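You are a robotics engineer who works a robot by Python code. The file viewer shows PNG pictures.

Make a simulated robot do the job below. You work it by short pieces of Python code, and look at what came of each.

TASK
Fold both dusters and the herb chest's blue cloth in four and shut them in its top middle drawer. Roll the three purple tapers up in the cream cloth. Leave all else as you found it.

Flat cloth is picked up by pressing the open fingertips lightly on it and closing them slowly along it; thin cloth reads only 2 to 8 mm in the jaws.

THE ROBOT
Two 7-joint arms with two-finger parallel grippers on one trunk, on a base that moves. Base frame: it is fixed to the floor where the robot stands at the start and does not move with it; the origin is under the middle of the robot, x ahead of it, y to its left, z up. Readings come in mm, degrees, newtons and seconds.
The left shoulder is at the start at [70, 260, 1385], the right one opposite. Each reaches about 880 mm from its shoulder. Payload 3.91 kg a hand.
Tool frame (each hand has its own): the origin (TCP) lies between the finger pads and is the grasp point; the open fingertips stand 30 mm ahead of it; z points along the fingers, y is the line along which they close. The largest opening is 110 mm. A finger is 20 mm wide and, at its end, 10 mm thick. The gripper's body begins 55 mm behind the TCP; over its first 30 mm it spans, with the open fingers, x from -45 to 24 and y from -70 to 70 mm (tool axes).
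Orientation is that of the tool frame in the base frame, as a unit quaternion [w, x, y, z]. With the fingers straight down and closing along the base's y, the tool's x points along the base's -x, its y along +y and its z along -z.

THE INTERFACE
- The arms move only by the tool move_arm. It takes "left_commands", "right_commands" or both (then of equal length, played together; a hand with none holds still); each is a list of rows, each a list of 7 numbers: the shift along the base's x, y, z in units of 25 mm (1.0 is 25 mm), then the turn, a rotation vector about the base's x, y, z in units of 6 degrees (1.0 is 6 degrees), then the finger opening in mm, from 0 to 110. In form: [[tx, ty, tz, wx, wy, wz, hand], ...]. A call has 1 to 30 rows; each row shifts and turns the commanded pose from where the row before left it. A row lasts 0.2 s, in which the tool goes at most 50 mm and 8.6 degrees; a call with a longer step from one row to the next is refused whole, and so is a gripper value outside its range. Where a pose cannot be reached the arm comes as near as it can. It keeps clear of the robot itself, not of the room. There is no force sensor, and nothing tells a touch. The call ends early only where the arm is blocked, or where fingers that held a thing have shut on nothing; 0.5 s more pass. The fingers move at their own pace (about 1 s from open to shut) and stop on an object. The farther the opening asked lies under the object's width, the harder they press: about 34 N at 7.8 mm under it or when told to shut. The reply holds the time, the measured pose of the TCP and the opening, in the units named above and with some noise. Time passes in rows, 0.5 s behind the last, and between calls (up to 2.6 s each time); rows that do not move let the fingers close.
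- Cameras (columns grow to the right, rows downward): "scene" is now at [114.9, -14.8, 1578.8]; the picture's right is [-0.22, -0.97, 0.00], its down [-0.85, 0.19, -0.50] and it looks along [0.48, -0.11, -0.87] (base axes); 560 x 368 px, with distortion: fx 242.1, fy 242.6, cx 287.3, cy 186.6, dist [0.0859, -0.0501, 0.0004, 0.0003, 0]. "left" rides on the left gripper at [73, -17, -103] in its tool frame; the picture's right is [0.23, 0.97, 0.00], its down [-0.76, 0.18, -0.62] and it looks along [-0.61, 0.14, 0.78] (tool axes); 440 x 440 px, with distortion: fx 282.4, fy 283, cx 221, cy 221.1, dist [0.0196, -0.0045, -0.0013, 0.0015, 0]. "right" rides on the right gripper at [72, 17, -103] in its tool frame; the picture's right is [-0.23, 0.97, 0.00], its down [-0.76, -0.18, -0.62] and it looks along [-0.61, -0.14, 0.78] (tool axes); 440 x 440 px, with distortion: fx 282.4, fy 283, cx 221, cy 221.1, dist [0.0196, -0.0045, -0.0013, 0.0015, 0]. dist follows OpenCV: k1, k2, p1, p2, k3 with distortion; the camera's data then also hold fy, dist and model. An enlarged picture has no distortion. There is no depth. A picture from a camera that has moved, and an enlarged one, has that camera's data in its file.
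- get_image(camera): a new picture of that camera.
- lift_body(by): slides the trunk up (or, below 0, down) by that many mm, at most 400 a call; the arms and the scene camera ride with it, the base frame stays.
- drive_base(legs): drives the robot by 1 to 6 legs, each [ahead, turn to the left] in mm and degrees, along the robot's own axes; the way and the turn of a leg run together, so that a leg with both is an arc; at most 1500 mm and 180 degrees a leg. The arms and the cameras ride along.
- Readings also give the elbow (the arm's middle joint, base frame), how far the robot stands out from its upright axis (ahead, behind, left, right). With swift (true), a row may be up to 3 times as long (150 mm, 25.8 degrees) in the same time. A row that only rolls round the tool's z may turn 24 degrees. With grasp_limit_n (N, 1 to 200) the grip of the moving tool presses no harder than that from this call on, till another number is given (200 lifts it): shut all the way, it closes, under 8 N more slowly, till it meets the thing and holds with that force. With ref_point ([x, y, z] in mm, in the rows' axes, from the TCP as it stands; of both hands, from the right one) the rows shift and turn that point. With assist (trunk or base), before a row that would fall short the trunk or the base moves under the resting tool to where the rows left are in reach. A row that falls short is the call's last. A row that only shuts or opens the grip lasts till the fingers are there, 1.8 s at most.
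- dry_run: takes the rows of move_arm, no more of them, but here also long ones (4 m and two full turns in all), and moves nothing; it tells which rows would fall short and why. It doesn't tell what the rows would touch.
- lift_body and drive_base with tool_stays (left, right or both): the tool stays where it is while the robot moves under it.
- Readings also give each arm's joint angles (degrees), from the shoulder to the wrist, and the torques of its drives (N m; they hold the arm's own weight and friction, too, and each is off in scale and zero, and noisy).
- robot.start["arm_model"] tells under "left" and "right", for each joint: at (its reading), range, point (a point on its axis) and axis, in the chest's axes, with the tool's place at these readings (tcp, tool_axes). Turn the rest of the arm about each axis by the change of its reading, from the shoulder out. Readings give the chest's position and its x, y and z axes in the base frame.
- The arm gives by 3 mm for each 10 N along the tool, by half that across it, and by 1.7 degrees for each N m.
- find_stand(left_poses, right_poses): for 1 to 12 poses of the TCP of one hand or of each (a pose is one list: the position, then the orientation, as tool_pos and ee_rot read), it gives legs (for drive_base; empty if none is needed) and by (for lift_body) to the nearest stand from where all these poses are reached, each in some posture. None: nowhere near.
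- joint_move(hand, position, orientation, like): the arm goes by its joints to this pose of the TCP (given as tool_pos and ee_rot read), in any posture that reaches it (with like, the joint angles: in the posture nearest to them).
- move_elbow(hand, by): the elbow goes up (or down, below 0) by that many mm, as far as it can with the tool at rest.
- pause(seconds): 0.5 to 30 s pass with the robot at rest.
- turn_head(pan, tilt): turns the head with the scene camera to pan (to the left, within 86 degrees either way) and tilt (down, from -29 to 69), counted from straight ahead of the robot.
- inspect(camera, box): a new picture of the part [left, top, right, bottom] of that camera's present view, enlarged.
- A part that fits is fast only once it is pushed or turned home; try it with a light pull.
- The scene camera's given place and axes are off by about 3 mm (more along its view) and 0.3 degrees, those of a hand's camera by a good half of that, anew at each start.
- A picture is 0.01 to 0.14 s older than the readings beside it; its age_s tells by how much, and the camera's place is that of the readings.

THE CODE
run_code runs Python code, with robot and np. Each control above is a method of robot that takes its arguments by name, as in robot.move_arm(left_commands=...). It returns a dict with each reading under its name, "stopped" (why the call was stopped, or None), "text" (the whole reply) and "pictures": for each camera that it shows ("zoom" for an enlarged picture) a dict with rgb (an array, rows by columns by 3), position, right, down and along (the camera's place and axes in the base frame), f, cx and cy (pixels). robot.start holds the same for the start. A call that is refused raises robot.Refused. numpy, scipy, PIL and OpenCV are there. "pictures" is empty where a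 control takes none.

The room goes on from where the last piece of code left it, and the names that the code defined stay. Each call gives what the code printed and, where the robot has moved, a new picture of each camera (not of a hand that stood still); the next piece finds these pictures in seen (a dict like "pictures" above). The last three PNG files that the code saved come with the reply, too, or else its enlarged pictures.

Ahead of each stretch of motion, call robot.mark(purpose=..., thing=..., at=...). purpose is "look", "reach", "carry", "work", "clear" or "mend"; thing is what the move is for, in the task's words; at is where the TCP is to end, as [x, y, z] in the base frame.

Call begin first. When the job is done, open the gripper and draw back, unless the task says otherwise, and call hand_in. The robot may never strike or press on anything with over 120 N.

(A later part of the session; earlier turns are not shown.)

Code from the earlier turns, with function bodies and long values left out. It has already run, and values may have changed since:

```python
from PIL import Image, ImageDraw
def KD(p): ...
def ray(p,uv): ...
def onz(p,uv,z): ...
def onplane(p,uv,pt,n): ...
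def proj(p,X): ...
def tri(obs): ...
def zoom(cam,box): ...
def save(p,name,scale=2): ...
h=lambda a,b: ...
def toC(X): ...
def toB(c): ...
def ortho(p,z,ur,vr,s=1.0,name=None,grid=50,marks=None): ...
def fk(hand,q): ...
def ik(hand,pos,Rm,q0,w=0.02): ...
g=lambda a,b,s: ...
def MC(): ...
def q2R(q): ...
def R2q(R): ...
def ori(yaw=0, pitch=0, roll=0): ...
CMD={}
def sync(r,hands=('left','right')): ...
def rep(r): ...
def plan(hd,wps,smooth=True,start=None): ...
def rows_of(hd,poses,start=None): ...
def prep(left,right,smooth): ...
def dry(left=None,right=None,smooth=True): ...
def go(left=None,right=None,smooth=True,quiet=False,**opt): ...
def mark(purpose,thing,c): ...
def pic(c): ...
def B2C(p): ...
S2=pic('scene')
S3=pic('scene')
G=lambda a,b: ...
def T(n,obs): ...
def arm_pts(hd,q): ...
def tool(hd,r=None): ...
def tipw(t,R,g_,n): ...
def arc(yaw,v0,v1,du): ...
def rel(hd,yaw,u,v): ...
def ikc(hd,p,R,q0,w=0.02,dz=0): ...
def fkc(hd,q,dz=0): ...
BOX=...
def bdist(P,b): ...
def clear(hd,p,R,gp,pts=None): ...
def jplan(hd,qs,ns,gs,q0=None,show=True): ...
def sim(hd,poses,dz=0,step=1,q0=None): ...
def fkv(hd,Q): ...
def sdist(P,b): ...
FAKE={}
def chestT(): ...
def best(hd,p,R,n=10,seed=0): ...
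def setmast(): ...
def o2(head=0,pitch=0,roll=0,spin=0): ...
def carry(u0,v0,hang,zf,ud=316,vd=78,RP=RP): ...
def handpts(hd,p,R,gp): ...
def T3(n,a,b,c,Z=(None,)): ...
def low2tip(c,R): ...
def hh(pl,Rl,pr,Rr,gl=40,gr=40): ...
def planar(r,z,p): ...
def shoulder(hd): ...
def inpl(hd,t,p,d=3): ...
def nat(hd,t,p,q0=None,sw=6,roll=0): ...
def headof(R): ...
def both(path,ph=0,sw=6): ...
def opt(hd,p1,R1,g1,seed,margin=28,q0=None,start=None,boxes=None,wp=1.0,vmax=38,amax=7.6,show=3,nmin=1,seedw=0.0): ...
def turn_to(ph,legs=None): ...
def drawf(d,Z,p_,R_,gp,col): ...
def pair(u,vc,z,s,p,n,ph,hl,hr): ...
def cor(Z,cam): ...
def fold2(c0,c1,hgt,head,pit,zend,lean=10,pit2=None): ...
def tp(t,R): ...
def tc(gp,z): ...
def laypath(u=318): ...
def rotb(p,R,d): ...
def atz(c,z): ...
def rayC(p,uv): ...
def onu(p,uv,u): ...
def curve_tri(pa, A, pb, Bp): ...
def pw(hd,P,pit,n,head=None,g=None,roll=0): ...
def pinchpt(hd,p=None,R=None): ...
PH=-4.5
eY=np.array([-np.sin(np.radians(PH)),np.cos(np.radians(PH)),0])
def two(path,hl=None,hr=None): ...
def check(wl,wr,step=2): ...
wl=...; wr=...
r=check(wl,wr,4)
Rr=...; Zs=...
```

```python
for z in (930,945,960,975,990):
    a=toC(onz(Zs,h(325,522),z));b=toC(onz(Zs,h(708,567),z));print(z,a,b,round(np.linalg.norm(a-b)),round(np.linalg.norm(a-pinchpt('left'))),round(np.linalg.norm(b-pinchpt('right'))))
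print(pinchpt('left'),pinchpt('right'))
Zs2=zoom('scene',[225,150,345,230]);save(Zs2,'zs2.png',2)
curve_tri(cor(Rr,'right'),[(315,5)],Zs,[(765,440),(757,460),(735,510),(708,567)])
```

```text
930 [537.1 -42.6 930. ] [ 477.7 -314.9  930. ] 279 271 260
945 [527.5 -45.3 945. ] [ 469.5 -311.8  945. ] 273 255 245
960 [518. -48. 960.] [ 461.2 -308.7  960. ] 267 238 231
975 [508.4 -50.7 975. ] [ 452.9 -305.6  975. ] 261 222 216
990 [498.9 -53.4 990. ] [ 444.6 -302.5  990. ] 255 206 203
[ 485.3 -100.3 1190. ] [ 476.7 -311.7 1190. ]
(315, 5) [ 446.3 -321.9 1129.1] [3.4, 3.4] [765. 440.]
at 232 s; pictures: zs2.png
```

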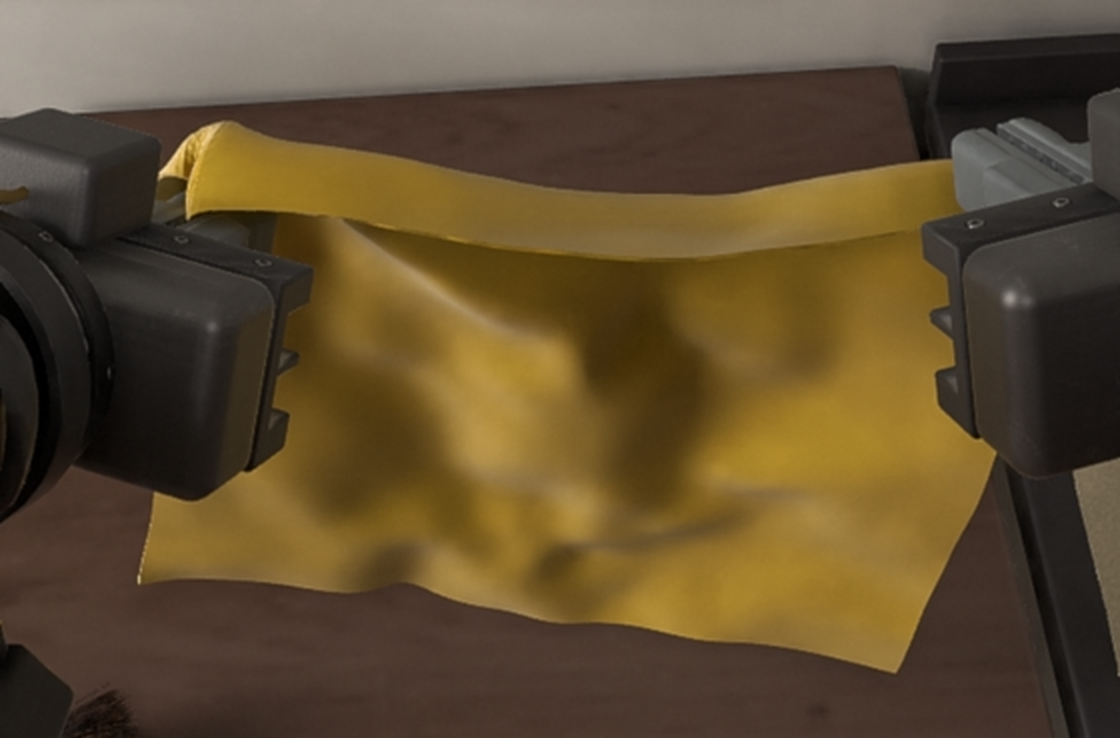

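```python
wl,wr=two([(486,-206,1150,214,48,57,(-18,-22),3),(510,-208,1122,216,46,56,(-20,-24),2),(560,-212,1076,218,44,55,(-18,-22),3),(605,-215,1030,218,42,54,(-15,-16),3),(628,-217,1008,218,40,54,(-12,-10),2)],hl=[-23,-22,-21,-20,-20],hr=[12,11,10,10,10])
r=check(wl,wr,3)
```

```text
headings [(-23, 12), (-22, 11), (-21, 10), (-20, 10), (-20, 10)]
sep [212, 214, 214, 216, 217, 217, 218, 218, 218, 218, 218, 218, 218]
hh 106
1 [ 468.9  -95.3 1162.9] q [ 43.   27.6 -81.2 132.5  63.2 -88.7   6.4] e0 elb [ 308.7  221.8 1177.9] shelf 123
4 [ 473.8  -95.4 1109.2] q [ 29.3  18.8 -67.2 124.6  75.3 -86.8 -20.5] e0 elb [ 252.6  172.6 1115.4] shelf 127
7 [ 522.   -98.1 1065.6] q [  8.8 -14.5 -16.9 111.6  41.8 -75.4 -46.9] e0 elb [ 131.7  -16.3 1074.9] shelf 116
10 [ 572.8 -101.4 1023.2] q [ 12.8 -14.5  -8.3  97.6  17.2 -68.9 -27.4] e0 elb [ 157.7  -14.  1080.7] chest 92
13 [ 613.7 -104.4  996.2] q [ 19.2 -14.5  -4.7  84.6  12.9 -64.8 -24. ] e0 elb [ 196.5  -15.4 1095. ] chest 65
1 [ 458.  -316.1 1197.7] q [ 12.7   7.  -26.2 135.5   0.5 -85.7  13.3] e0 elb [ 120.  -466.1 1068.2] torso 143
4 [ 468.7 -317.5 1157.8] q [ 13.7  13.3 -30.2 130.1  -5.1 -80.8  26.6] e0 elb [ 121.1 -506.  1075.4] torso 168
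7 [ 517.2 -322.3 1113.4] q [ 16.4  14.  -31.5 117.4  -3.7 -71.5  27.4] e0 elb [ 136.7 -511.  1081.7] shelf 163
10 [ 565.6 -325.7 1066.4] q [ 19.4  12.3 -31.3 103.2  -4.2 -61.6  27.2] e0 elb [ 156.  -501.7 1087. ] chest 139
13 [ 602.6 -328.6 1030.3] q [ 22.5  10.6 -31.4  90.9  -4.3 -53.1  26.6] e0 elb [ 176.1 -492.2 1094. ] chest 103
left_commands 13 max step 23.5 mm 2.0 deg
right_commands 13 max step 23.4 mm 1.1 deg
every row is in reach
at 232 s; pictures: scene
```

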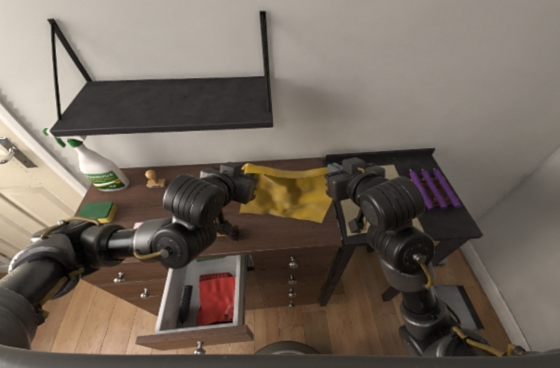

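```python
wl,wr=two([(486,-206,1150,211,49,57,(-18,-22),3),(510,-208,1122,211,46,56,(-20,-24),2),(560,-212,1076,211,44,55,(-18,-22),3),(605,-215,1030,212,42,54,(-15,-16),3),(628,-217,1008,212,40,54,(-12,-10),2)],hl=[-24,-24,-23,-22,-21],hr=[12,11,10,10,10])
r=check(wl,wr,3)
if 'every' in r['text']:
    go(left=wl,right=wr)
    Zs=zoom('scene',[200,130,380,260]);save(Zs,'zs.png',2)
    ortho(Zs,902,(400,720),(-400,-20),2.4,'o.png',grid=50)
    Ll=pic('left');Rr=pic('right')
```

```text
headings [(-24, 12), (-24, 11), (-23, 10), (-22, 10), (-21, 10)]
sep [211, 211, 212, 212, 212, 212, 212, 212, 212, 212, 212, 212, 212]
hh 101
1 [ 468.9  -96.  1162.8] q [ 42.5  27.4 -80.8 132.5  64.  -88.1   5. ] e0 elb [ 306.8  220.5 1175.4] shelf 123
4 [ 473.8  -97.1 1109.1] q [ 25.5  15.  -61.3 124.4  79.  -86.  -32.1] e0 elb [ 234.7  151.1 1100.4] shelf 127
7 [ 521.9 -101.1 1065.6] q [  8.  -14.5 -14.6 111.9  31.9 -76.5 -40.8] e0 elb [ 127.1  -14.8 1073.5] shelf 115
10 [ 572.7 -104.2 1023.2] q [ 12.7 -14.5  -6.8  97.5  11.8 -69.5 -25.1] e0 elb [ 157.8  -13.3 1080.5] chest 92
13 [ 613.6 -107.2  996.2] q [ 19.3 -14.3  -4.6  84.4  11.  -65.1 -23. ] e0 elb [ 197.   -14.  1094.8] chest 65
1 [ 458.  -315.3 1197.7] q [ 12.8   7.1 -26.3 135.4  -0.2 -85.7  14.1] e0 elb [ 120.8 -467.  1068.6] torso 144
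4 [ 468.8 -315.5 1157.8] q [ 14.7  14.4 -31.4 130.   -6.6 -80.9  29.7] e0 elb [ 125.9 -512.7 1078.5] torso 170
7 [ 517.4 -319.  1113.4] q [ 18.4  16.2 -35.  117.2  -3.5 -71.6  31.4] e0 elb [ 145.6 -524.7 1088.7] shelf 161
10 [ 565.8 -322.5 1066.4] q [ 21.1  14.4 -34.8 103.   -4.1 -61.6  31.2] e0 elb [ 163.7 -514.2 1093.3] chest 139
13 [ 602.8 -325.6 1030.3] q [ 24.1  12.5 -35.   90.8  -4.1 -53.1  30.5] e0 elb [ 182.7 -503.2 1099.7] chest 103
left_commands 13 max step 23.6 mm 1.7 deg
right_commands 13 max step 23.4 mm 1.1 deg
every row is in reach
t 237.0 stopped None base [-86.2, -138.4, -23.7] chest z 1429.8
left [ 614.2 -105.8  996.1] err [ 0.6  1.4 -0.1] rot err 0.3 gap 2.2 elbow [ 206.5   27.4 1088. ]
    q [19.9, -7.3, -10.9, 84.7, 0.0, -65.5, -4.5] tau [15.8, -5.49, -0.99, 7.9, -0.06, 0.65, -0.02]
right [ 602.8 -324.5 1030.2] err [ 0.   1.2 -0.1] rot err 0.2 gap 1.9 elbow [ 195.8 -525.8 1113. ]
    q [27.3, 16.1, -41.7, 90.7, -4.4, -52.8, 38.2] tau [16.74, -0.54, 4.0, 6.47, 0.95, 0.68, -0.04]
at 237 s; pictures: scene, right, left, zs.png, o.png
```

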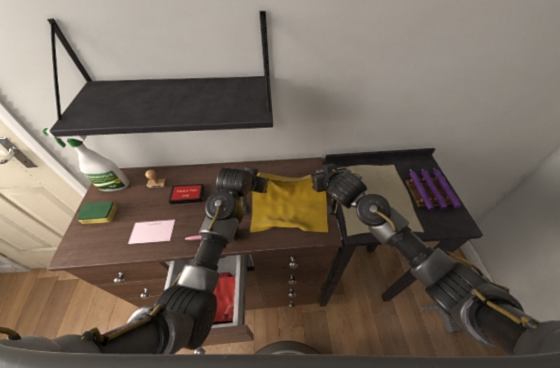

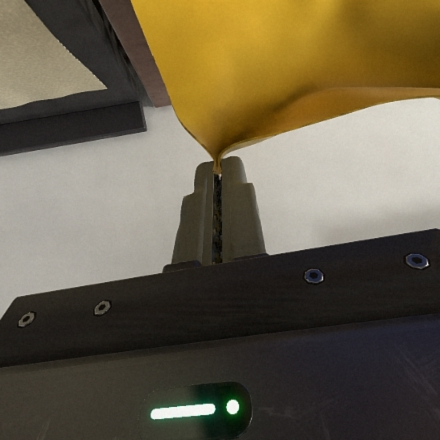

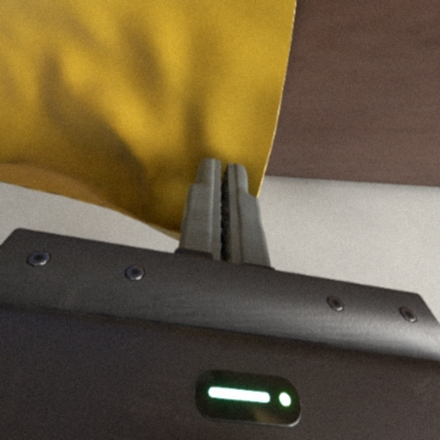

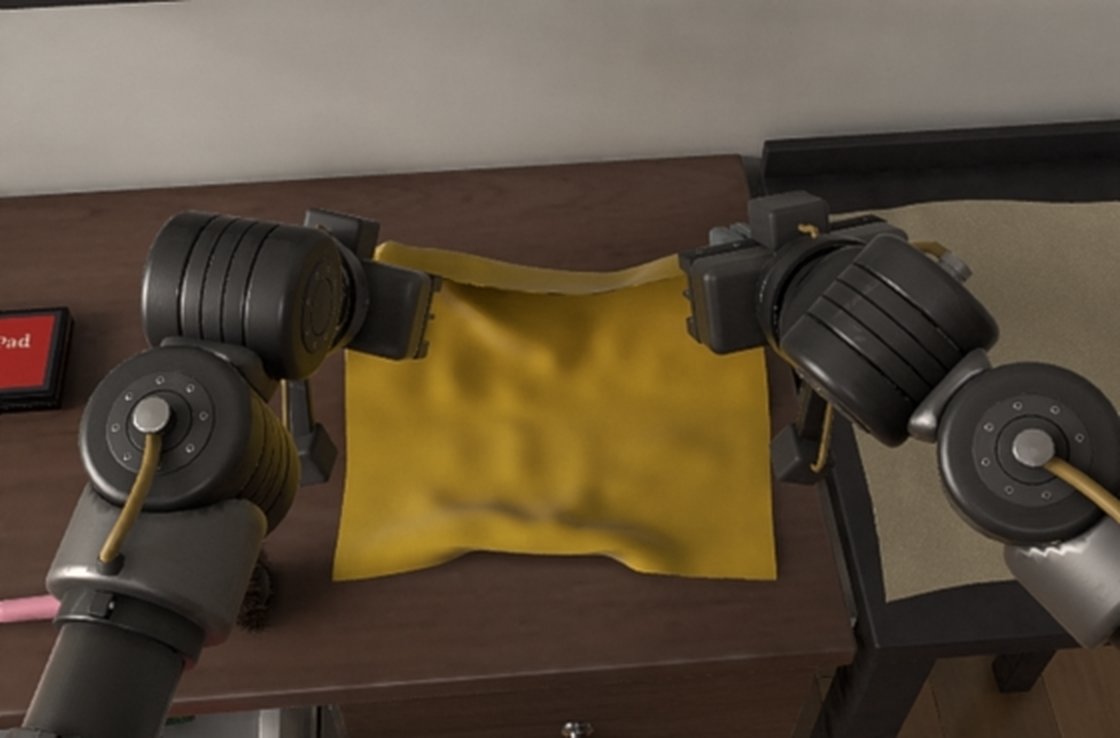

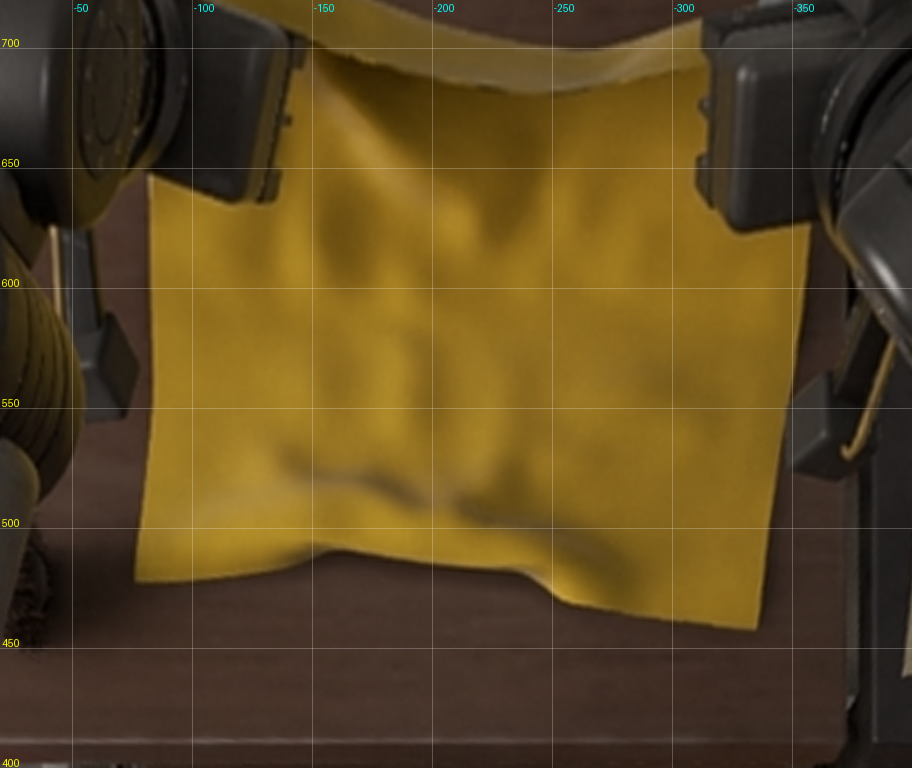

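```python
BOX['brush']=((450,520),(-48,5),(890,941));BOX['handle']=((470,500),(0,135),(890,918))
wl,wr=two([(598,-214,996,212,39,54,(-8,-4),2),(555,-210,972,212,38,54,(-6,6),2),(515,-207,944,212,37,54,(-5,16),2),(486,-205,915,213,36,54,(-4,28),3)],hl=[-23,-26,-29,-31],hr=[14,19,24,28])
r=check(wl,wr,1)
print(wl[-1][0]+30*wl[-1][1][:,2],wr[-1][0]+30*wr[-1][1][:,2])
```

```text
headings [(-23, 14), (-26, 19), (-29, 24), (-31, 28)]
sep [212, 212, 212, 212, 212, 212, 213, 214, 215]
hh 103
1 [ 602.3 -105.6  994.1] q [ 18.4  -7.3 -10.8  86.8  -1.  -66.9  -4.9] e0 elb [ 197.4   28.2 1083.9] chest 63
2 [ 587.7 -103.8  990.4] q [ 16.3  -7.3 -10.3  89.3  -2.2 -68.   -5.4] e0 elb [ 184.7   29.4 1078.8] chest 59
3 [ 568.3 -101.5  984.4] q [ 13.4  -7.5  -9.4  92.4  -4.3 -68.9  -6.1] e0 elb [ 167.    30.  1072.6] chest 53
4 [546.9 -99.3 976.6] q [ 10.2  -7.8  -8.5  95.3  -6.4 -69.4  -6.8] e0 elb [ 147.    30.6 1066.9] chest 45
5 [525.8 -97.3 967.5] q [  7.1  -8.   -7.6  97.8  -8.6 -69.5  -7.4] e0 elb [ 127.1   31.  1062.3] chest 36
6 [508.2 -95.7 958.8] q [  4.5  -8.4  -6.5  99.4 -11.  -69.4  -8.1] e0 elb [ 110.6   30.5 1059.6] chest 27
7 [496.  -94.5 952.1] q [  2.8  -8.3  -6.3 100.4 -11.8 -69.   -8.3] e0 elb [  99.2   31.8 1057.8] chest 20
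8 [486.2 -93.5 946.4] q [  1.4  -8.3  -6.  101.1 -12.7 -68.7  -8.6] e0 elb [  90.2   32.6 1056.8] chest 14
9 [480.4 -92.8 942. ] q [  0.6  -8.5  -5.5 101.2 -13.8 -68.6  -8.8] e0 elb [  85.3   32.4 1056.4] chest 10
1 [ 589.4 -324.8 1025.6] q [ 25.6  17.4 -41.2  92.9  -6.5 -51.9  38.8] e0 elb [ 184.6 -533.  1109.1] chest 98
2 [ 573.1 -323.8 1018.3] q [ 23.7  18.9 -41.4  95.   -7.4 -50.8  38.8] e0 elb [ 171.9 -541.1 1105.4] chest 91
3 [ 552.5 -322.5 1007.6] q [ 21.3  20.6 -41.9  97.2  -8.1 -48.9  38.6] e0 elb [ 156.  -550.8 1101.7] chest 80
4 [ 530.5 -321.3  994.3] q [ 18.7  22.4 -42.8  99.   -8.  -46.6  37.9] e0 elb [ 138.9 -560.4 1098.5] chest 67
5 [ 508.9 -320.3  980. ] q [ 16.3  24.1 -43.7 100.3  -7.5 -43.9  36.8] e0 elb [ 122.2 -569.2 1096.3] chest 52
6 [ 491.  -319.6  966.3] q [ 14.3  25.6 -44.5 100.7  -7.5 -40.9  35.9] e0 elb [ 109.1 -576.8 1095.6] chest 39
7 [ 478.5 -319.4  955.2] q [ 12.8  26.3 -45.2 100.6  -6.8 -38.8  34.7] e0 elb [  99.4 -580.4 1094.6] chest 28
8 [ 468.5 -319.3  945.4] q [ 11.7  27.  -45.7 100.2  -6.4 -36.7  33.9] e0 elb [  92.2 -583.5 1094.3] chest 18
9 [ 462.5 -319.2  937.3] q [ 11.3  27.4 -46.1  99.5  -6.7 -34.8  33.4] e0 elb [  88.7 -585.8 1094.6] chest 10
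left_commands 9 max step 23.1 mm 1.6 deg
right_commands 9 max step 25.9 mm 2.5 deg
every row is in reach
[ 495.5 -101.9  917.7] [ 483.9 -307.8  919.7]
at 237 s; pictures: scene
```

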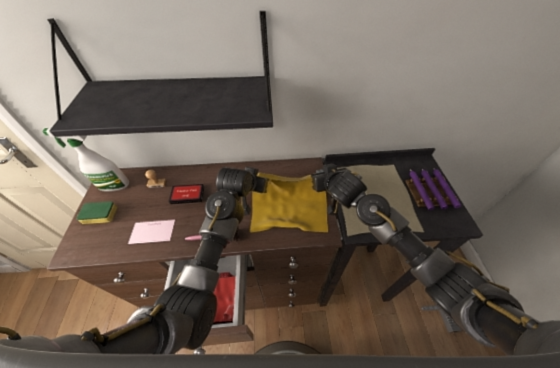

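```python
ims=[]
for nm in ['S0','S1','S2','S3','S4','S5','S6','S7','S10']:
    p=globals()[nm]
    try:
        print(nm,toC(p['position']),round(np.degrees(np.arctan2(*(MC().T@p['along'])[[1,0]]))));ims.append(p['rgb'])
    except Exception as e: print(nm,e)
W_=np.concatenate([np.concatenate(ims[i:i+3],1) for i in (0,3,6)],0);Image.fromarray(W_).save('m.png')
```

```text
S0 'position'
S1 [ 125.6  -13.  1602.8] -21
S2 [ 173.3 -266.9 1591.6] -32
S3 [  81.1 -293.2 1585. ] -112
S4 [ 192.7 -162.8 1589.3] -1
S5 [ 196.6 -162.9 1588.9] -1
S6 [ 197.6 -163.7 1588.5] -1
S7 [  89.7 -161.5 1633.1] -1
S10 [  89.7 -170.6 1633.7] -5
Traceback (most recent call last):
  File "code153", line 7, in <module>
    W_=np.concatenate([np.concatenate(ims[i:i+3],1) for i in (0,3,6)],0);Image.fromarray(W_).save('m.png')
ValueError: all the input array dimensions except for the concatenation axis must match exactly, but along dimension 1, the array at index 0 has size 1680 and the array at index 2 has size 1120
at 237 s; pictures: none, as the robot has not moved
```

```python
for nm in ['S2','S3']:
    p=globals()[nm];I=Image.fromarray(p['rgb']).resize((1120,736),Image.BICUBIC);d=ImageDraw.Draw(I)
    for X in [(89,-640,1095),(89,-640,0),(300,-700,1095),(300,-700,0)]:
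        uv=proj(p,toB(X))*2;d.ellipse([uv[0]-5,uv[1]-5,uv[0]+5,uv[1]+5],outline=(0,255,0));d.text((uv[0]+7,uv[1]),str(X),fill=(0,255,0))
    I.save(nm+'.png')
```

```text
at 237 s; pictures: S2.png, S3.png
```

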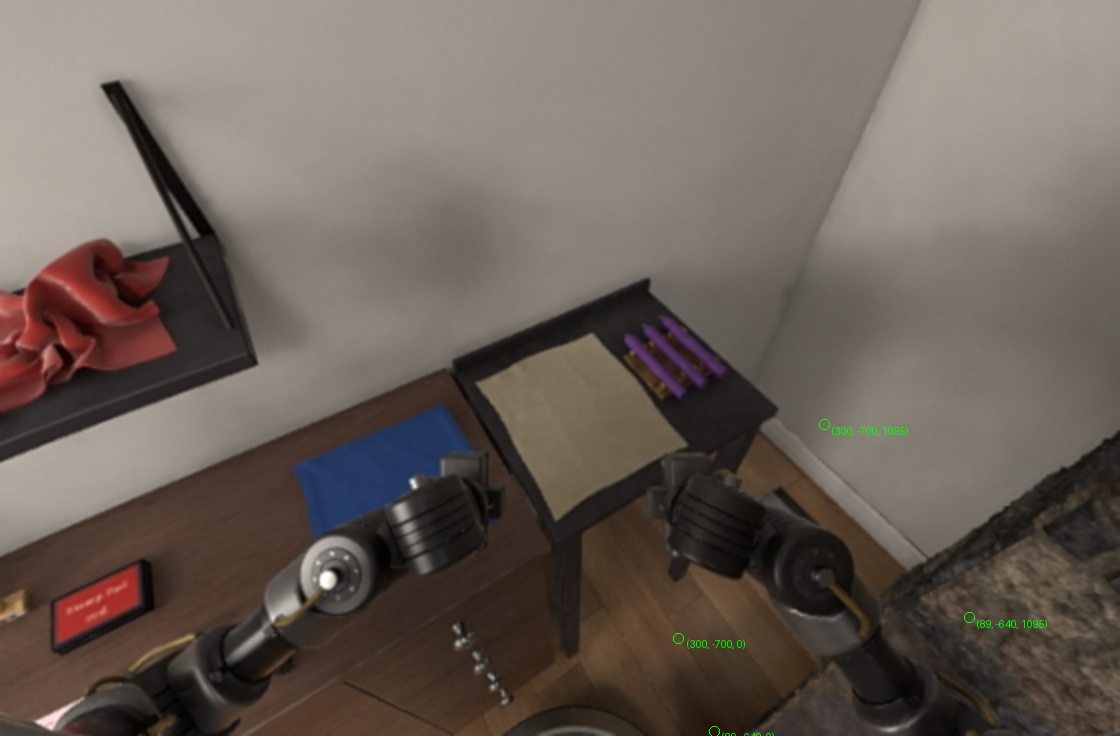

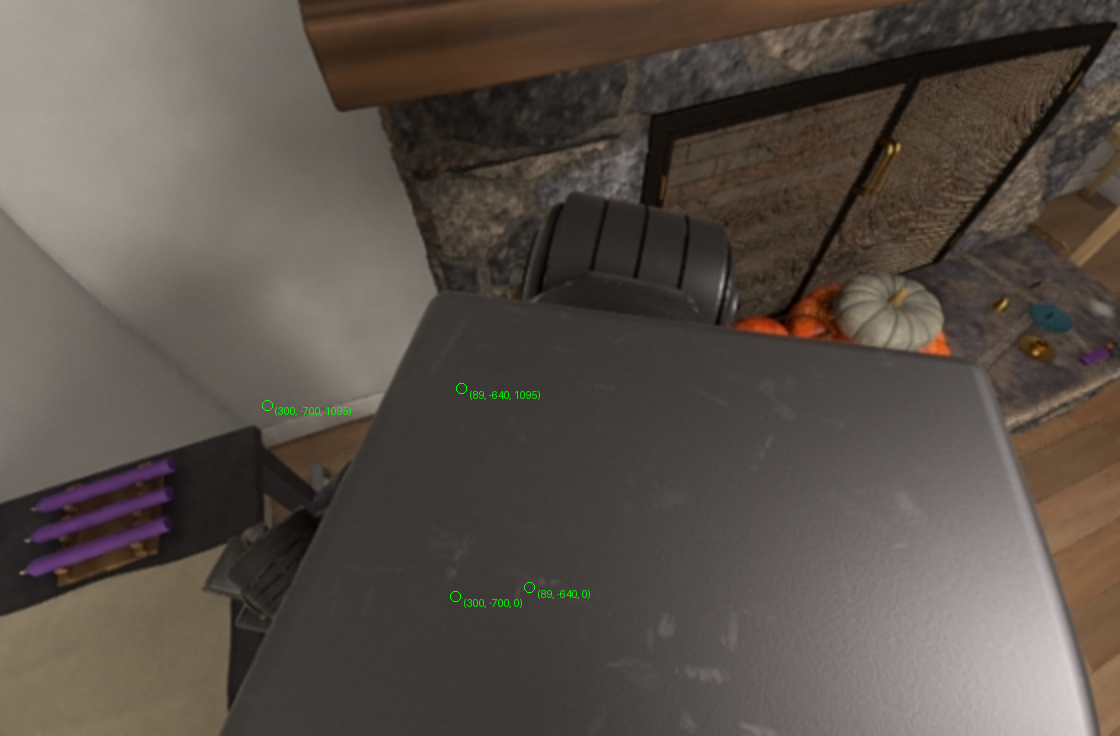

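```python
def vline(obs):
    A=[];b=[]
    for p,uv in obs:
        o,d=rayC(p,uv);n=np.array([-d[1],d[0]]);n/=np.linalg.norm(n);A.append(n);b.append(n@o[:2])
    return np.linalg.lstsq(np.array(A),np.array(b),rcond=None)[0]
print(vline([(S3,h(380,112)),(S3,h(438,285)),(S2,h(890,598)),(S2,h(1110,440))]))
print(vline([(S3,h(380,112)),(S3,h(438,285)),(S2,h(900,612)),(S2,h(1118,462))]))
for uv in [(337,108),(378,107),(302,10)]:
    o,d=rayC(S3,h(*uv))
    print(uv,[ (o+d*(v-o[1])/d[1]).round() for v in (-750,-850,-950)])
# hearth front edge/back edge on the right of S3
for z in (200,300,400):
    print(z,toC(onz(S3,h(1010,428),z)),toC(onz(S3,h(1118,378),z)),toC(onz(S3,h(945,262),z)),toC(onz(S2,h(760,722),z)),toC(onz(S2,h(885,605),z)))
print(toC(onz(S2,h(925,562),0)),toC(onz(S2,h(770,435),0)))
```

```text
[   75.9 -1254.7]
[  77.6 -978. ]
(337, 108) [array([ 110., -750., 1373.]), array([ 116., -850., 1327.]), array([ 123., -950., 1281.])]
(378, 107) [array([  79., -750., 1369.]), array([  78., -850., 1322.]), array([  77., -950., 1274.])]
(302, 10) [array([ 108., -750., 1441.]), array([ 113., -850., 1409.]), array([ 119., -950., 1378.])]
200 [-1464.5  -496.4   200. ] [-1965.2  -501.1   200. ] [-1851.4 -1149.9   200. ] [  59.2 -694.4  200. ] [   69.6 -1155.9   200. ]
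300 [-1352.9  -481.8   300. ] [-1817.4  -486.1   300. ] [-1711.9 -1088.    300. ] [  67.4 -663.7  300. ] [   77. -1092.   300.]
400 [-1241.3  -467.1   400. ] [-1669.7  -471.1   400. ] [-1572.4 -1026.1   400. ] [  75.6 -633.   400. ] [   84.5 -1028.2   400. ]
[   70.7 -1501.     -0. ] [  655.7 -1443.7     0. ]
at 237 s; pictures: none, as the robot has not moved
```

```python
go(left=wl,right=wr)
Zs=zoom('scene',[220,150,360,260]);save(Zs,'zs.png',2)
Ll=pic('left');save(Ll,'l.png',2)
Rr=pic('right');save(Rr,'r.png',2)
```

```text
t 239.4 stopped None base [-86.2, -138.4, -23.7] chest z 1429.8
left [480.6 -92.  941.9] err [ 0.2  0.9 -0.1] rot err 0.4 gap 2.2 elbow [  84.    32.4 1056. ]
    q [0.5, -8.5, -5.1, 101.3, -14.4, -68.3, -8.4] tau [8.85, -4.9, -1.37, 8.01, -0.16, 0.43, -0.05]
right [ 462.3 -318.1  937.4] err [-0.2  1.2  0.1] rot err 0.2 gap 1.9 elbow [  86.2 -582.  1092. ]
    q [10.6, 26.8, -45.3, 99.5, -6.7, -34.9, 32.4] tau [10.64, 3.3, 4.02, 6.58, 0.83, 0.64, -0.01]
at 239 s; pictures: scene, right, left, zs.png, l.png, r.png
```

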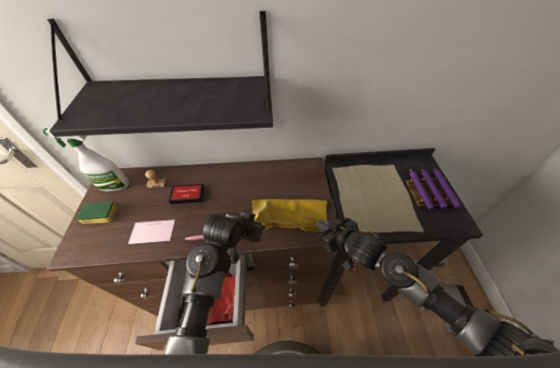

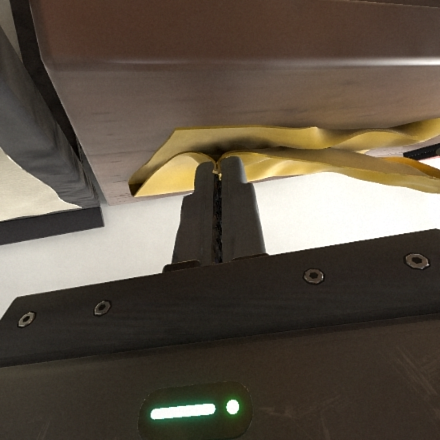

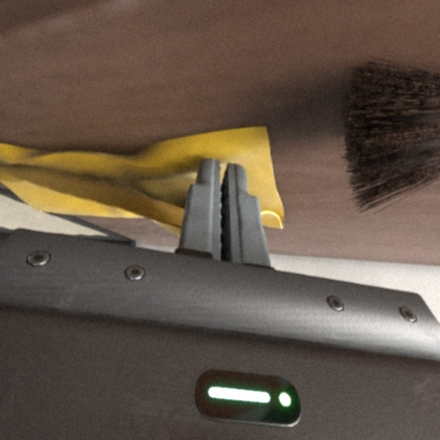

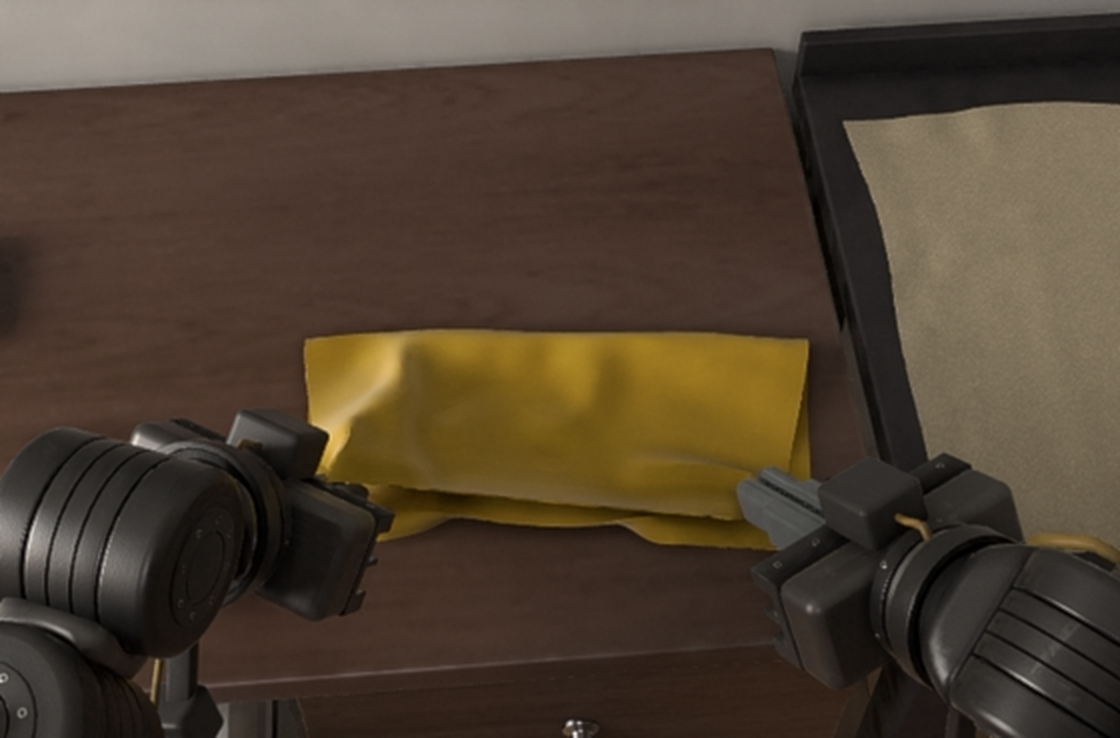

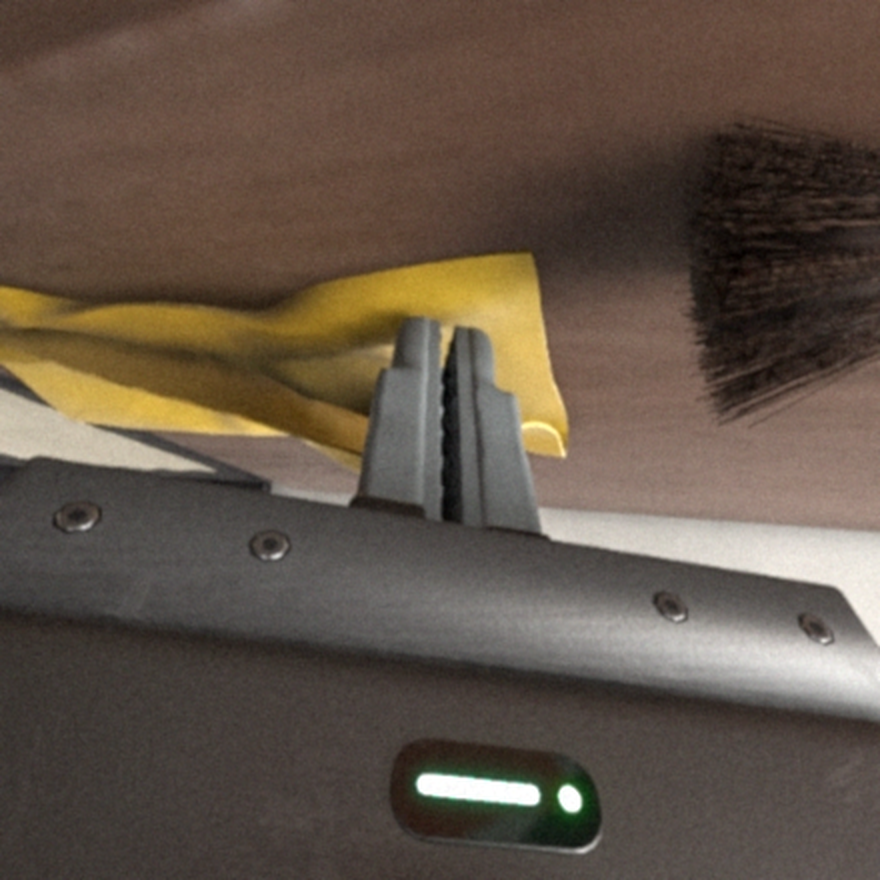

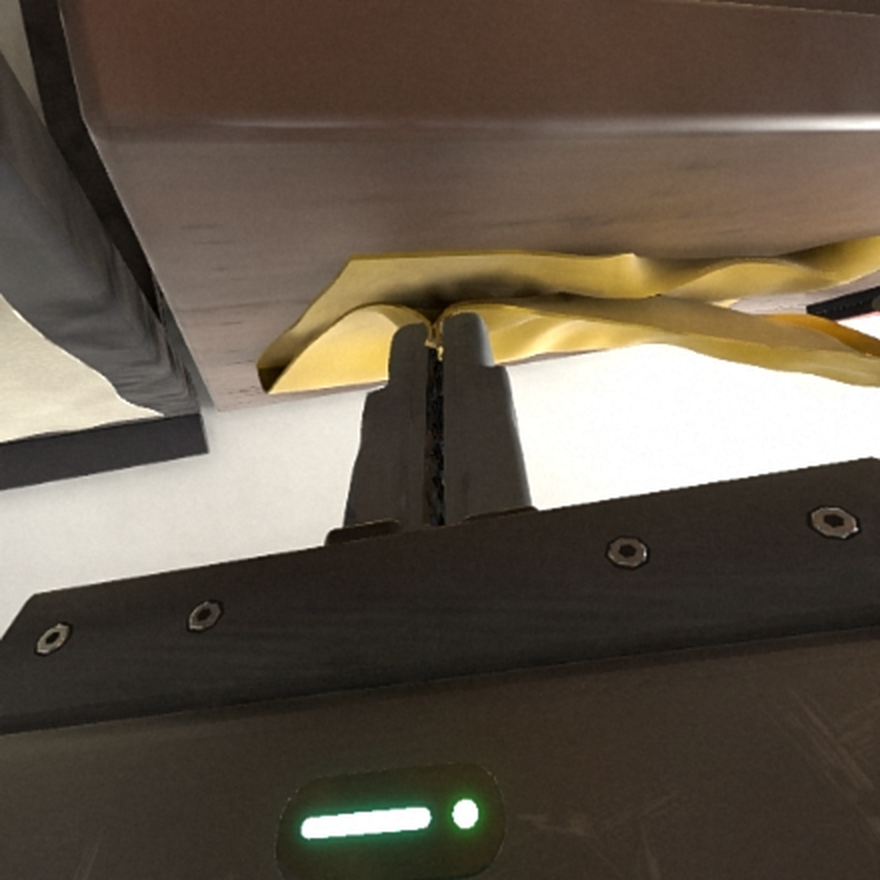

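```python
ortho(Zs,905,(420,640),(-380,-40),3,'o.png',grid=25)
print('right lower corner',toC(onz(cor(Rr,'right'),h(352,257),902.5)),'left lower corner',toC(onz(cor(Ll,'left'),h(532,254),902.5)))
print(pinchpt('left'),pinchpt('right'))
curve_tri(cor(Rr,'right'),[(520,305),(600,297),(660,296),(740,312),(800,335),(870,358)],Zs,[(742,520),(690,516),(620,510),(560,502),(480,494),(420,489),(370,484)])
```

```text
right lower corner [ 455.1 -334.3  902.5] left lower corner [477.4 -75.  902.5]
[490.4 -98.8 943. ] [ 477.6 -311.2  915. ]
(520, 305) [ 474.1 -287.5  912. ] [0.1, 0.1] [717. 518.]
(600, 297) [ 479.6 -258.2  911.3] [0.1, 0.1] [657. 513.]
(660, 296) [ 483.7 -233.3  912.4] [0.0, 0.0] [606. 508.]
(740, 312) [ 486.7 -199.1  920.5] [0.0, 0.0] [537. 500.]
(800, 335) [ 484.7 -176.6  931.6] [0.1, 0.1] [491. 495.]
(870, 358) [ 483.4 -146.   943.9] [0.0, 0.0] [427. 490.]
at 239 s; pictures: o.png
```

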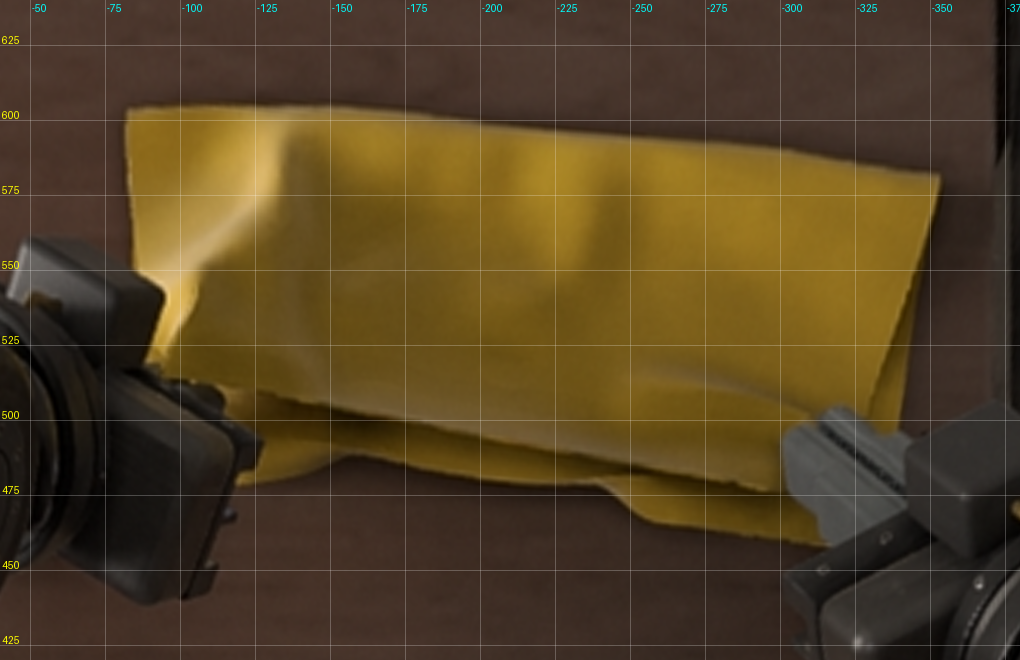

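```python
wl=[pw('left',(489,-98,937),36,2,head=-31)]
wr=[pw('right',(470,-312,907),54,2,head=28)]
go(left=wl,right=wr,quiet=True)
mark('clear','yellow duster',CMD['right'][0]+[-30,-20,50])
go(left=[(None,None,24,1)],right=[(None,None,26,1)],quiet=True)
Ll=pic('left');save(Ll,'l.png',2)
Rr=pic('right');save(Rr,'r.png',2)
Zs=zoom('scene',[220,170,360,260]);save(Zs,'zs.png',2)
```

```text
at 241 s; pictures: scene, right, left, l.png, r.png, zs.png
```

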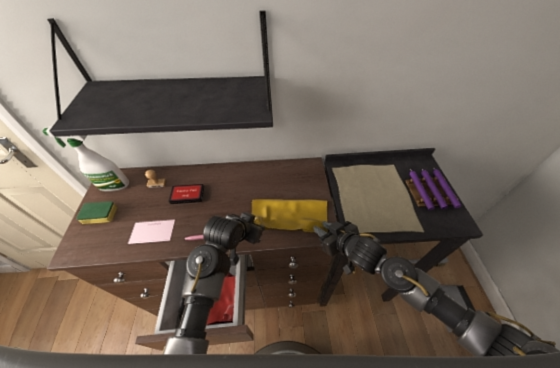

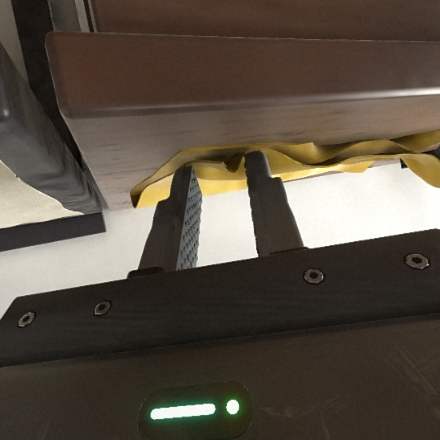

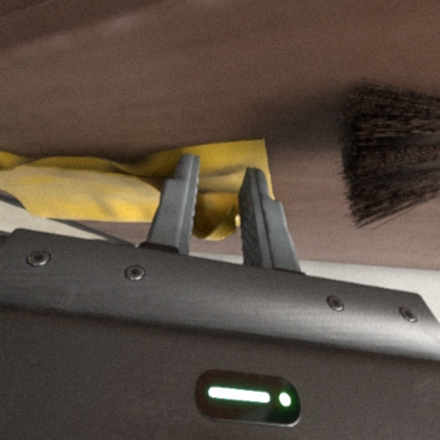

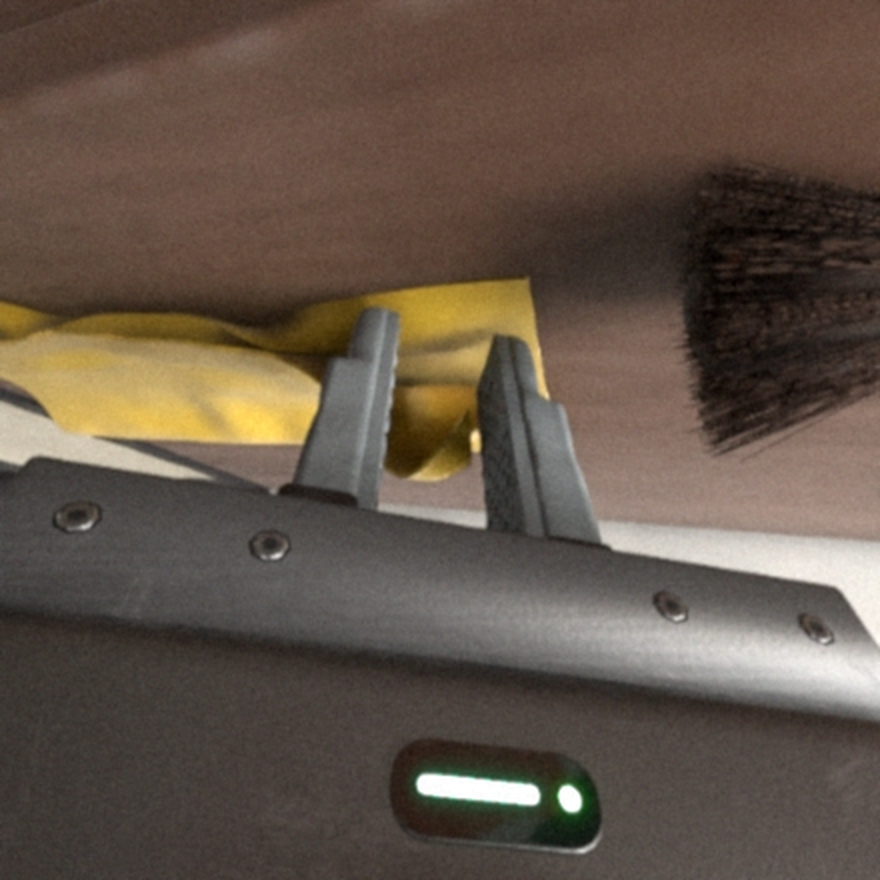

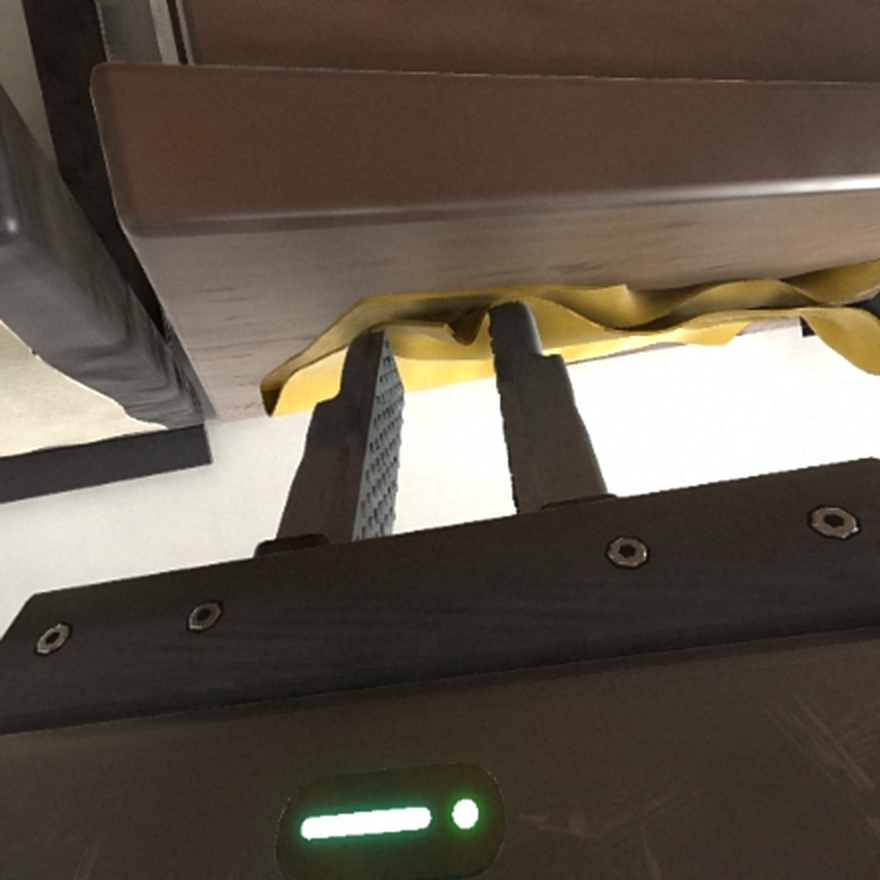

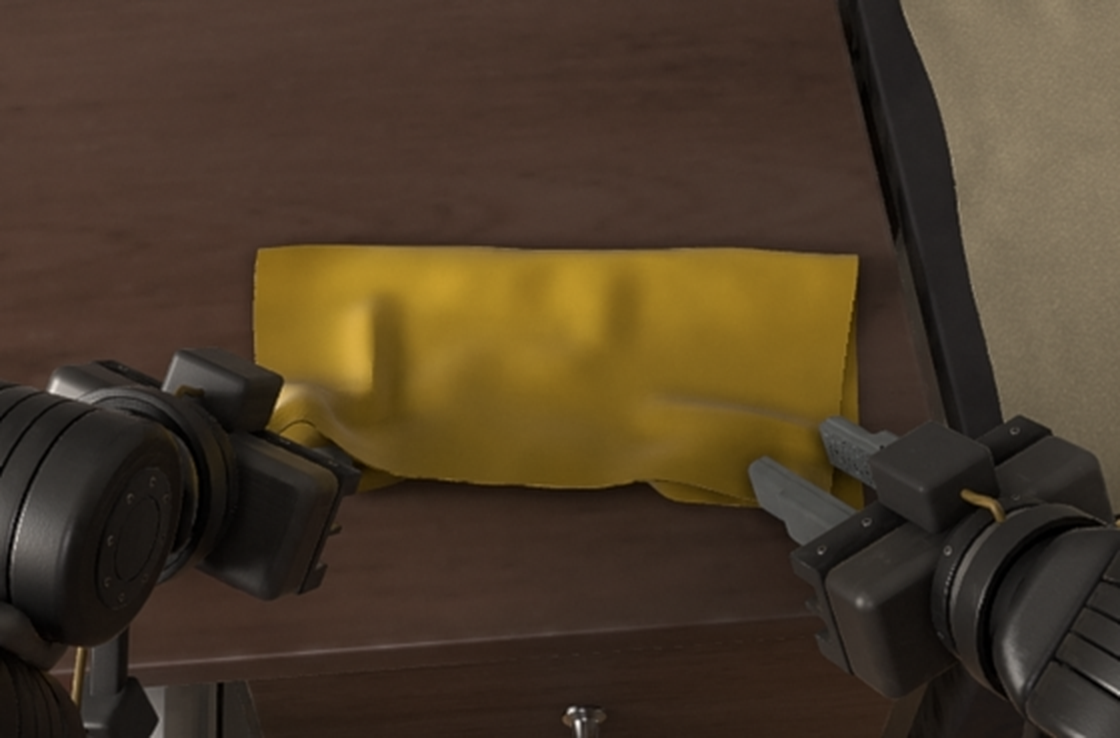

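```python
def tipof(hd): return CMD[hd][0]+30*CMD[hd][1][:,2]
print(tipof('left'),tipof('right'))
for ph in (-4.5,-10,-15):
    FAKE['s']=(-36,-159,ph,1430)
    for p in (8,14):
        R=o2(-4.5,p);print(ph,p,best('left',tp((533,-212,904),R),R,n=4))
FAKE.clear()
tl=tipof('left');tr=tipof('right')
wl=[tipw(tl+[-22,12,2],o2(-31,37),24,2),tipw(tl+[-45,18,20],o2(-28,36),30,2),tipw(tl+[-40,0,70],o2(-18,28),44,3)]
wr=[tipw(tr+[-4,-2,16],o2(28,54),26,2),tipw(tr+[-20,-25,60],o2(20,50),30,2),tipw(tr+[-40,-70,115],o2(8,45),36,3)]
r=check(wl,wr,2)
```

```text
[ 494.2 -101.1  911.7] [ 476.3 -308.7  911.7]
-4.5 8 (np.False_, np.float64(-4.014670943045218), array([ 30.3, -13.5, -29.6,  61.7,  -0.6, -87.6,  32.9]))
-4.5 14 (np.False_, np.float64(-7.0293475100783365), array([ 28.1, -10.5, -35.6,  67.1,   1.3, -84.6,  35.6]))
-10 8 (np.False_, np.float64(-8.493816686608666), array([ 27. ,  -9. , -26.3,  69.6,   0.1, -90.9,  33.1]))
-10 14 (np.False_, np.float64(-11.63108313107502), array([ 25.1,  -5.9, -32.3,  74.2,   1.8, -87.5,  36.3]))
-15 8 (np.False_, np.float64(-12.119812000232269), array([ 23.9,  -5.4, -22.9,  76. ,   0.9, -93.4,  33. ]))
-15 14 (np.False_, np.float64(-15.41454273724393), array([ 22.1,  -2.1, -28.9,  80.2,   2.3, -89.7,  36.7]))
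sep [223, 229, 241, 256, 267, 275, 281]
hh 139
1 [468.  -84.8 936.4] q [ -1.7  -8.4  -4.  102.8 -16.  -67.3  -8.4] e0 elb [  70.3   34.7 1054.8] chest 4
3 [442.3 -76.4 944.3] q [ -5.8  -7.8  -5.1 108.5 -14.5 -68.7  -7.9] e0 elb [  43.8   40.1 1053.9] chest 12
5 [433.9 -77.6 969.8] q [ -3.4  -0.  -18.2 113.5  -0.9 -77.   -1.1] e0 elb [  61.6   83.2 1050.1] brush 8
7 [ 440.8  -96.7 1008.2] q [  7.8   6.8 -33.  115.    4.4 -91.6  16.9] e0 elb [ 134.6  115.3 1058.9] brush 41
1 [ 453.7 -320.6  934.5] q [ 10.1  27.9 -46.3 100.4  -5.7 -34.6  32.7] e0 elb [  81.2 -588.5 1093.9] chest 7
3 [ 443.8 -329.4  965.9] q [  9.2  29.4 -44.9 108.4  -5.7 -44.5  35.7] e0 elb [  75.1 -597.  1096.9] chest 38
5 [ 427.7 -353.4 1011.3] q [  8.6  31.2 -41.6 119.5  -8.3 -60.2  43. ] e0 elb [  70.9 -608.7 1102.5] chest 82
7 [ 415.3 -381.6 1047.9] q [  9.4  29.2 -28.9 126.9 -41.  -73.   71.5] e0 elb [  80.9 -602.5 1101. ] chest 118
left_commands 7 max step 24.4 mm 4.3 deg
right_commands 7 max step 29.3 mm 4.5 deg
every row is in reach
at 241 s; pictures: scene
```

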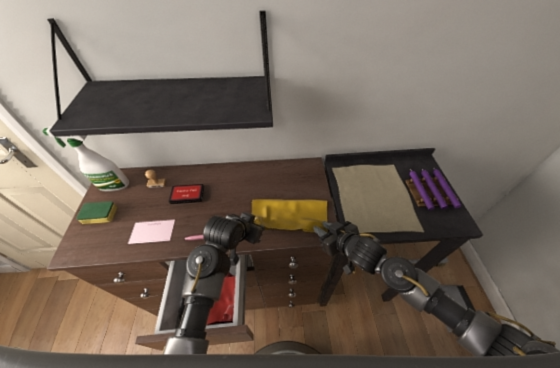

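```python
wl=[tipw(tl+[-22,5,4],o2(-31,37),24,2),tipw(tl+[-42,2,26],o2(-29,36),28,2),tipw(tl+[-30,-25,75],o2(-20,28),44,3)]
wr=[tipw(tr+[-4,-2,16],o2(27,54),26,2),tipw(tr+[-16,-28,60],o2(16,50),30,2),tipw(tr+[-26,-80,110],o2(2,45),36,3)]
r=check(wl,wr,1)
if 'every' in r['text']:
    go(left=wl,right=wr)
    Zs=zoom('scene',[220,170,360,260]);save(Zs,'zs.png',2)
    ortho(Zs,905,(420,640),(-380,-40),3,'o.png',grid=25)
    Ll=pic('left');save(Ll,'l.png',2)
```

```text
sep [220, 222, 230, 243, 252, 259, 264]
hh 135
1 [467.6 -88.2 937. ] q [ -1.7  -8.2  -5.  102.8 -14.9 -67.3  -8.5] e0 elb [  70.5   35.5 1054.7] chest 5
2 [456.7 -86.8 939.7] q [ -3.5  -8.3  -5.  105.  -15.4 -67.3  -8.4] e0 elb [  58.6   36.  1054.3] chest 8
3 [444.1 -87.9 948.3] q [ -5.   -7.2  -8.1 108.3 -11.6 -69.3  -8.1] e0 elb [  48.9   42.3 1053.5] chest 16
4 [436.7 -90.5 962. ] q [ -5.2  -5.4 -12.2 111.3  -7.1 -72.2  -7.2] e0 elb [  48.    52.  1052.3] brush 26
5 [437.4 -96.5 976.6] q [ -1.    0.7 -22.4 112.7   1.4 -78.2  -0.2] e0 elb [  76.5   84.6 1050.6] brush 29
6 [ 441.2 -107.2  993.7] q [  4.8   4.6 -30.7 113.1   5.1 -85.    8.7] e0 elb [ 114.8  103.7 1054.7] brush 41
7 [ 450.9 -121.3 1013.2] q [ 10.8   4.7 -35.2 112.1   6.2 -91.9  15.1] e0 elb [ 151.6   99.2 1062.4] brush 61
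1 [ 453.5 -320.5  934.5] q [  9.9  27.7 -46.3 100.5  -5.  -35.   32.5] e0 elb [  80.2 -587.3 1093. ] chest 7
2 [ 450.7 -321.7  945.3] q [  9.6  28.4 -46.  103.   -5.1 -37.1  33.1] e0 elb [  78.1 -590.9 1094.4] chest 18
3 [ 444.7 -329.6  966.2] q [  8.4  28.2 -44.9 108.6  -2.1 -46.2  33.7] e0 elb [  71.6 -589.6 1092.6] chest 38
4 [ 438.2 -343.   991. ] q [  7.7  28.4 -43.6 114.5   0.7 -55.6  34.3] e0 elb [  67.6 -591.  1092.6] chest 62
5 [ 434.2 -356.5 1010.2] q [  7.5  28.5 -42.4 118.6   2.5 -62.9  35.1] e0 elb [  67.2 -592.  1093. ] side 81
6 [ 431.  -372.  1027.7] q [  7.8  28.6 -41.1 122.    4.3 -69.7  35.9] e0 elb [  69.  -593.6 1094.1] side 98
7 [ 429.1 -389.4 1042.9] q [  8.1  28.6 -39.  124.6   5.2 -76.1  36.9] e0 elb [  71.4 -594.  1094.7] chest 113
left_commands 7 max step 25.9 mm 4.0 deg
right_commands 7 max step 29.0 mm 5.9 deg
every row is in reach
t 243.1 stopped None base [-86.2, -138.4, -23.7] chest z 1429.5
left [ 451.2 -120.2 1013.2] err [0.3 1.1 0. ] rot err 0.2 gap 43.7 elbow [ 157.7  106.8 1064. ]
    q [11.9, 6.2, -38.8, 112.1, 14.3, -91.9, 10.9] tau [10.04, -4.25, 1.8, 7.22, -0.02, 0.46, -0.06]
right [ 429.3 -388.2 1042.9] err [ 0.2  1.2 -0. ] rot err 0.2 gap 36.9 elbow [  74.7 -594.5 1095. ]
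    q [8.7, 28.7, -41.0, 124.6, 10.0, -76.4, 33.6] tau [9.51, 3.92, 3.67, 6.51, 0.4, 0.79, 0.03]
at 243 s; pictures: scene, right, left, zs.png, o.png, l.png
```

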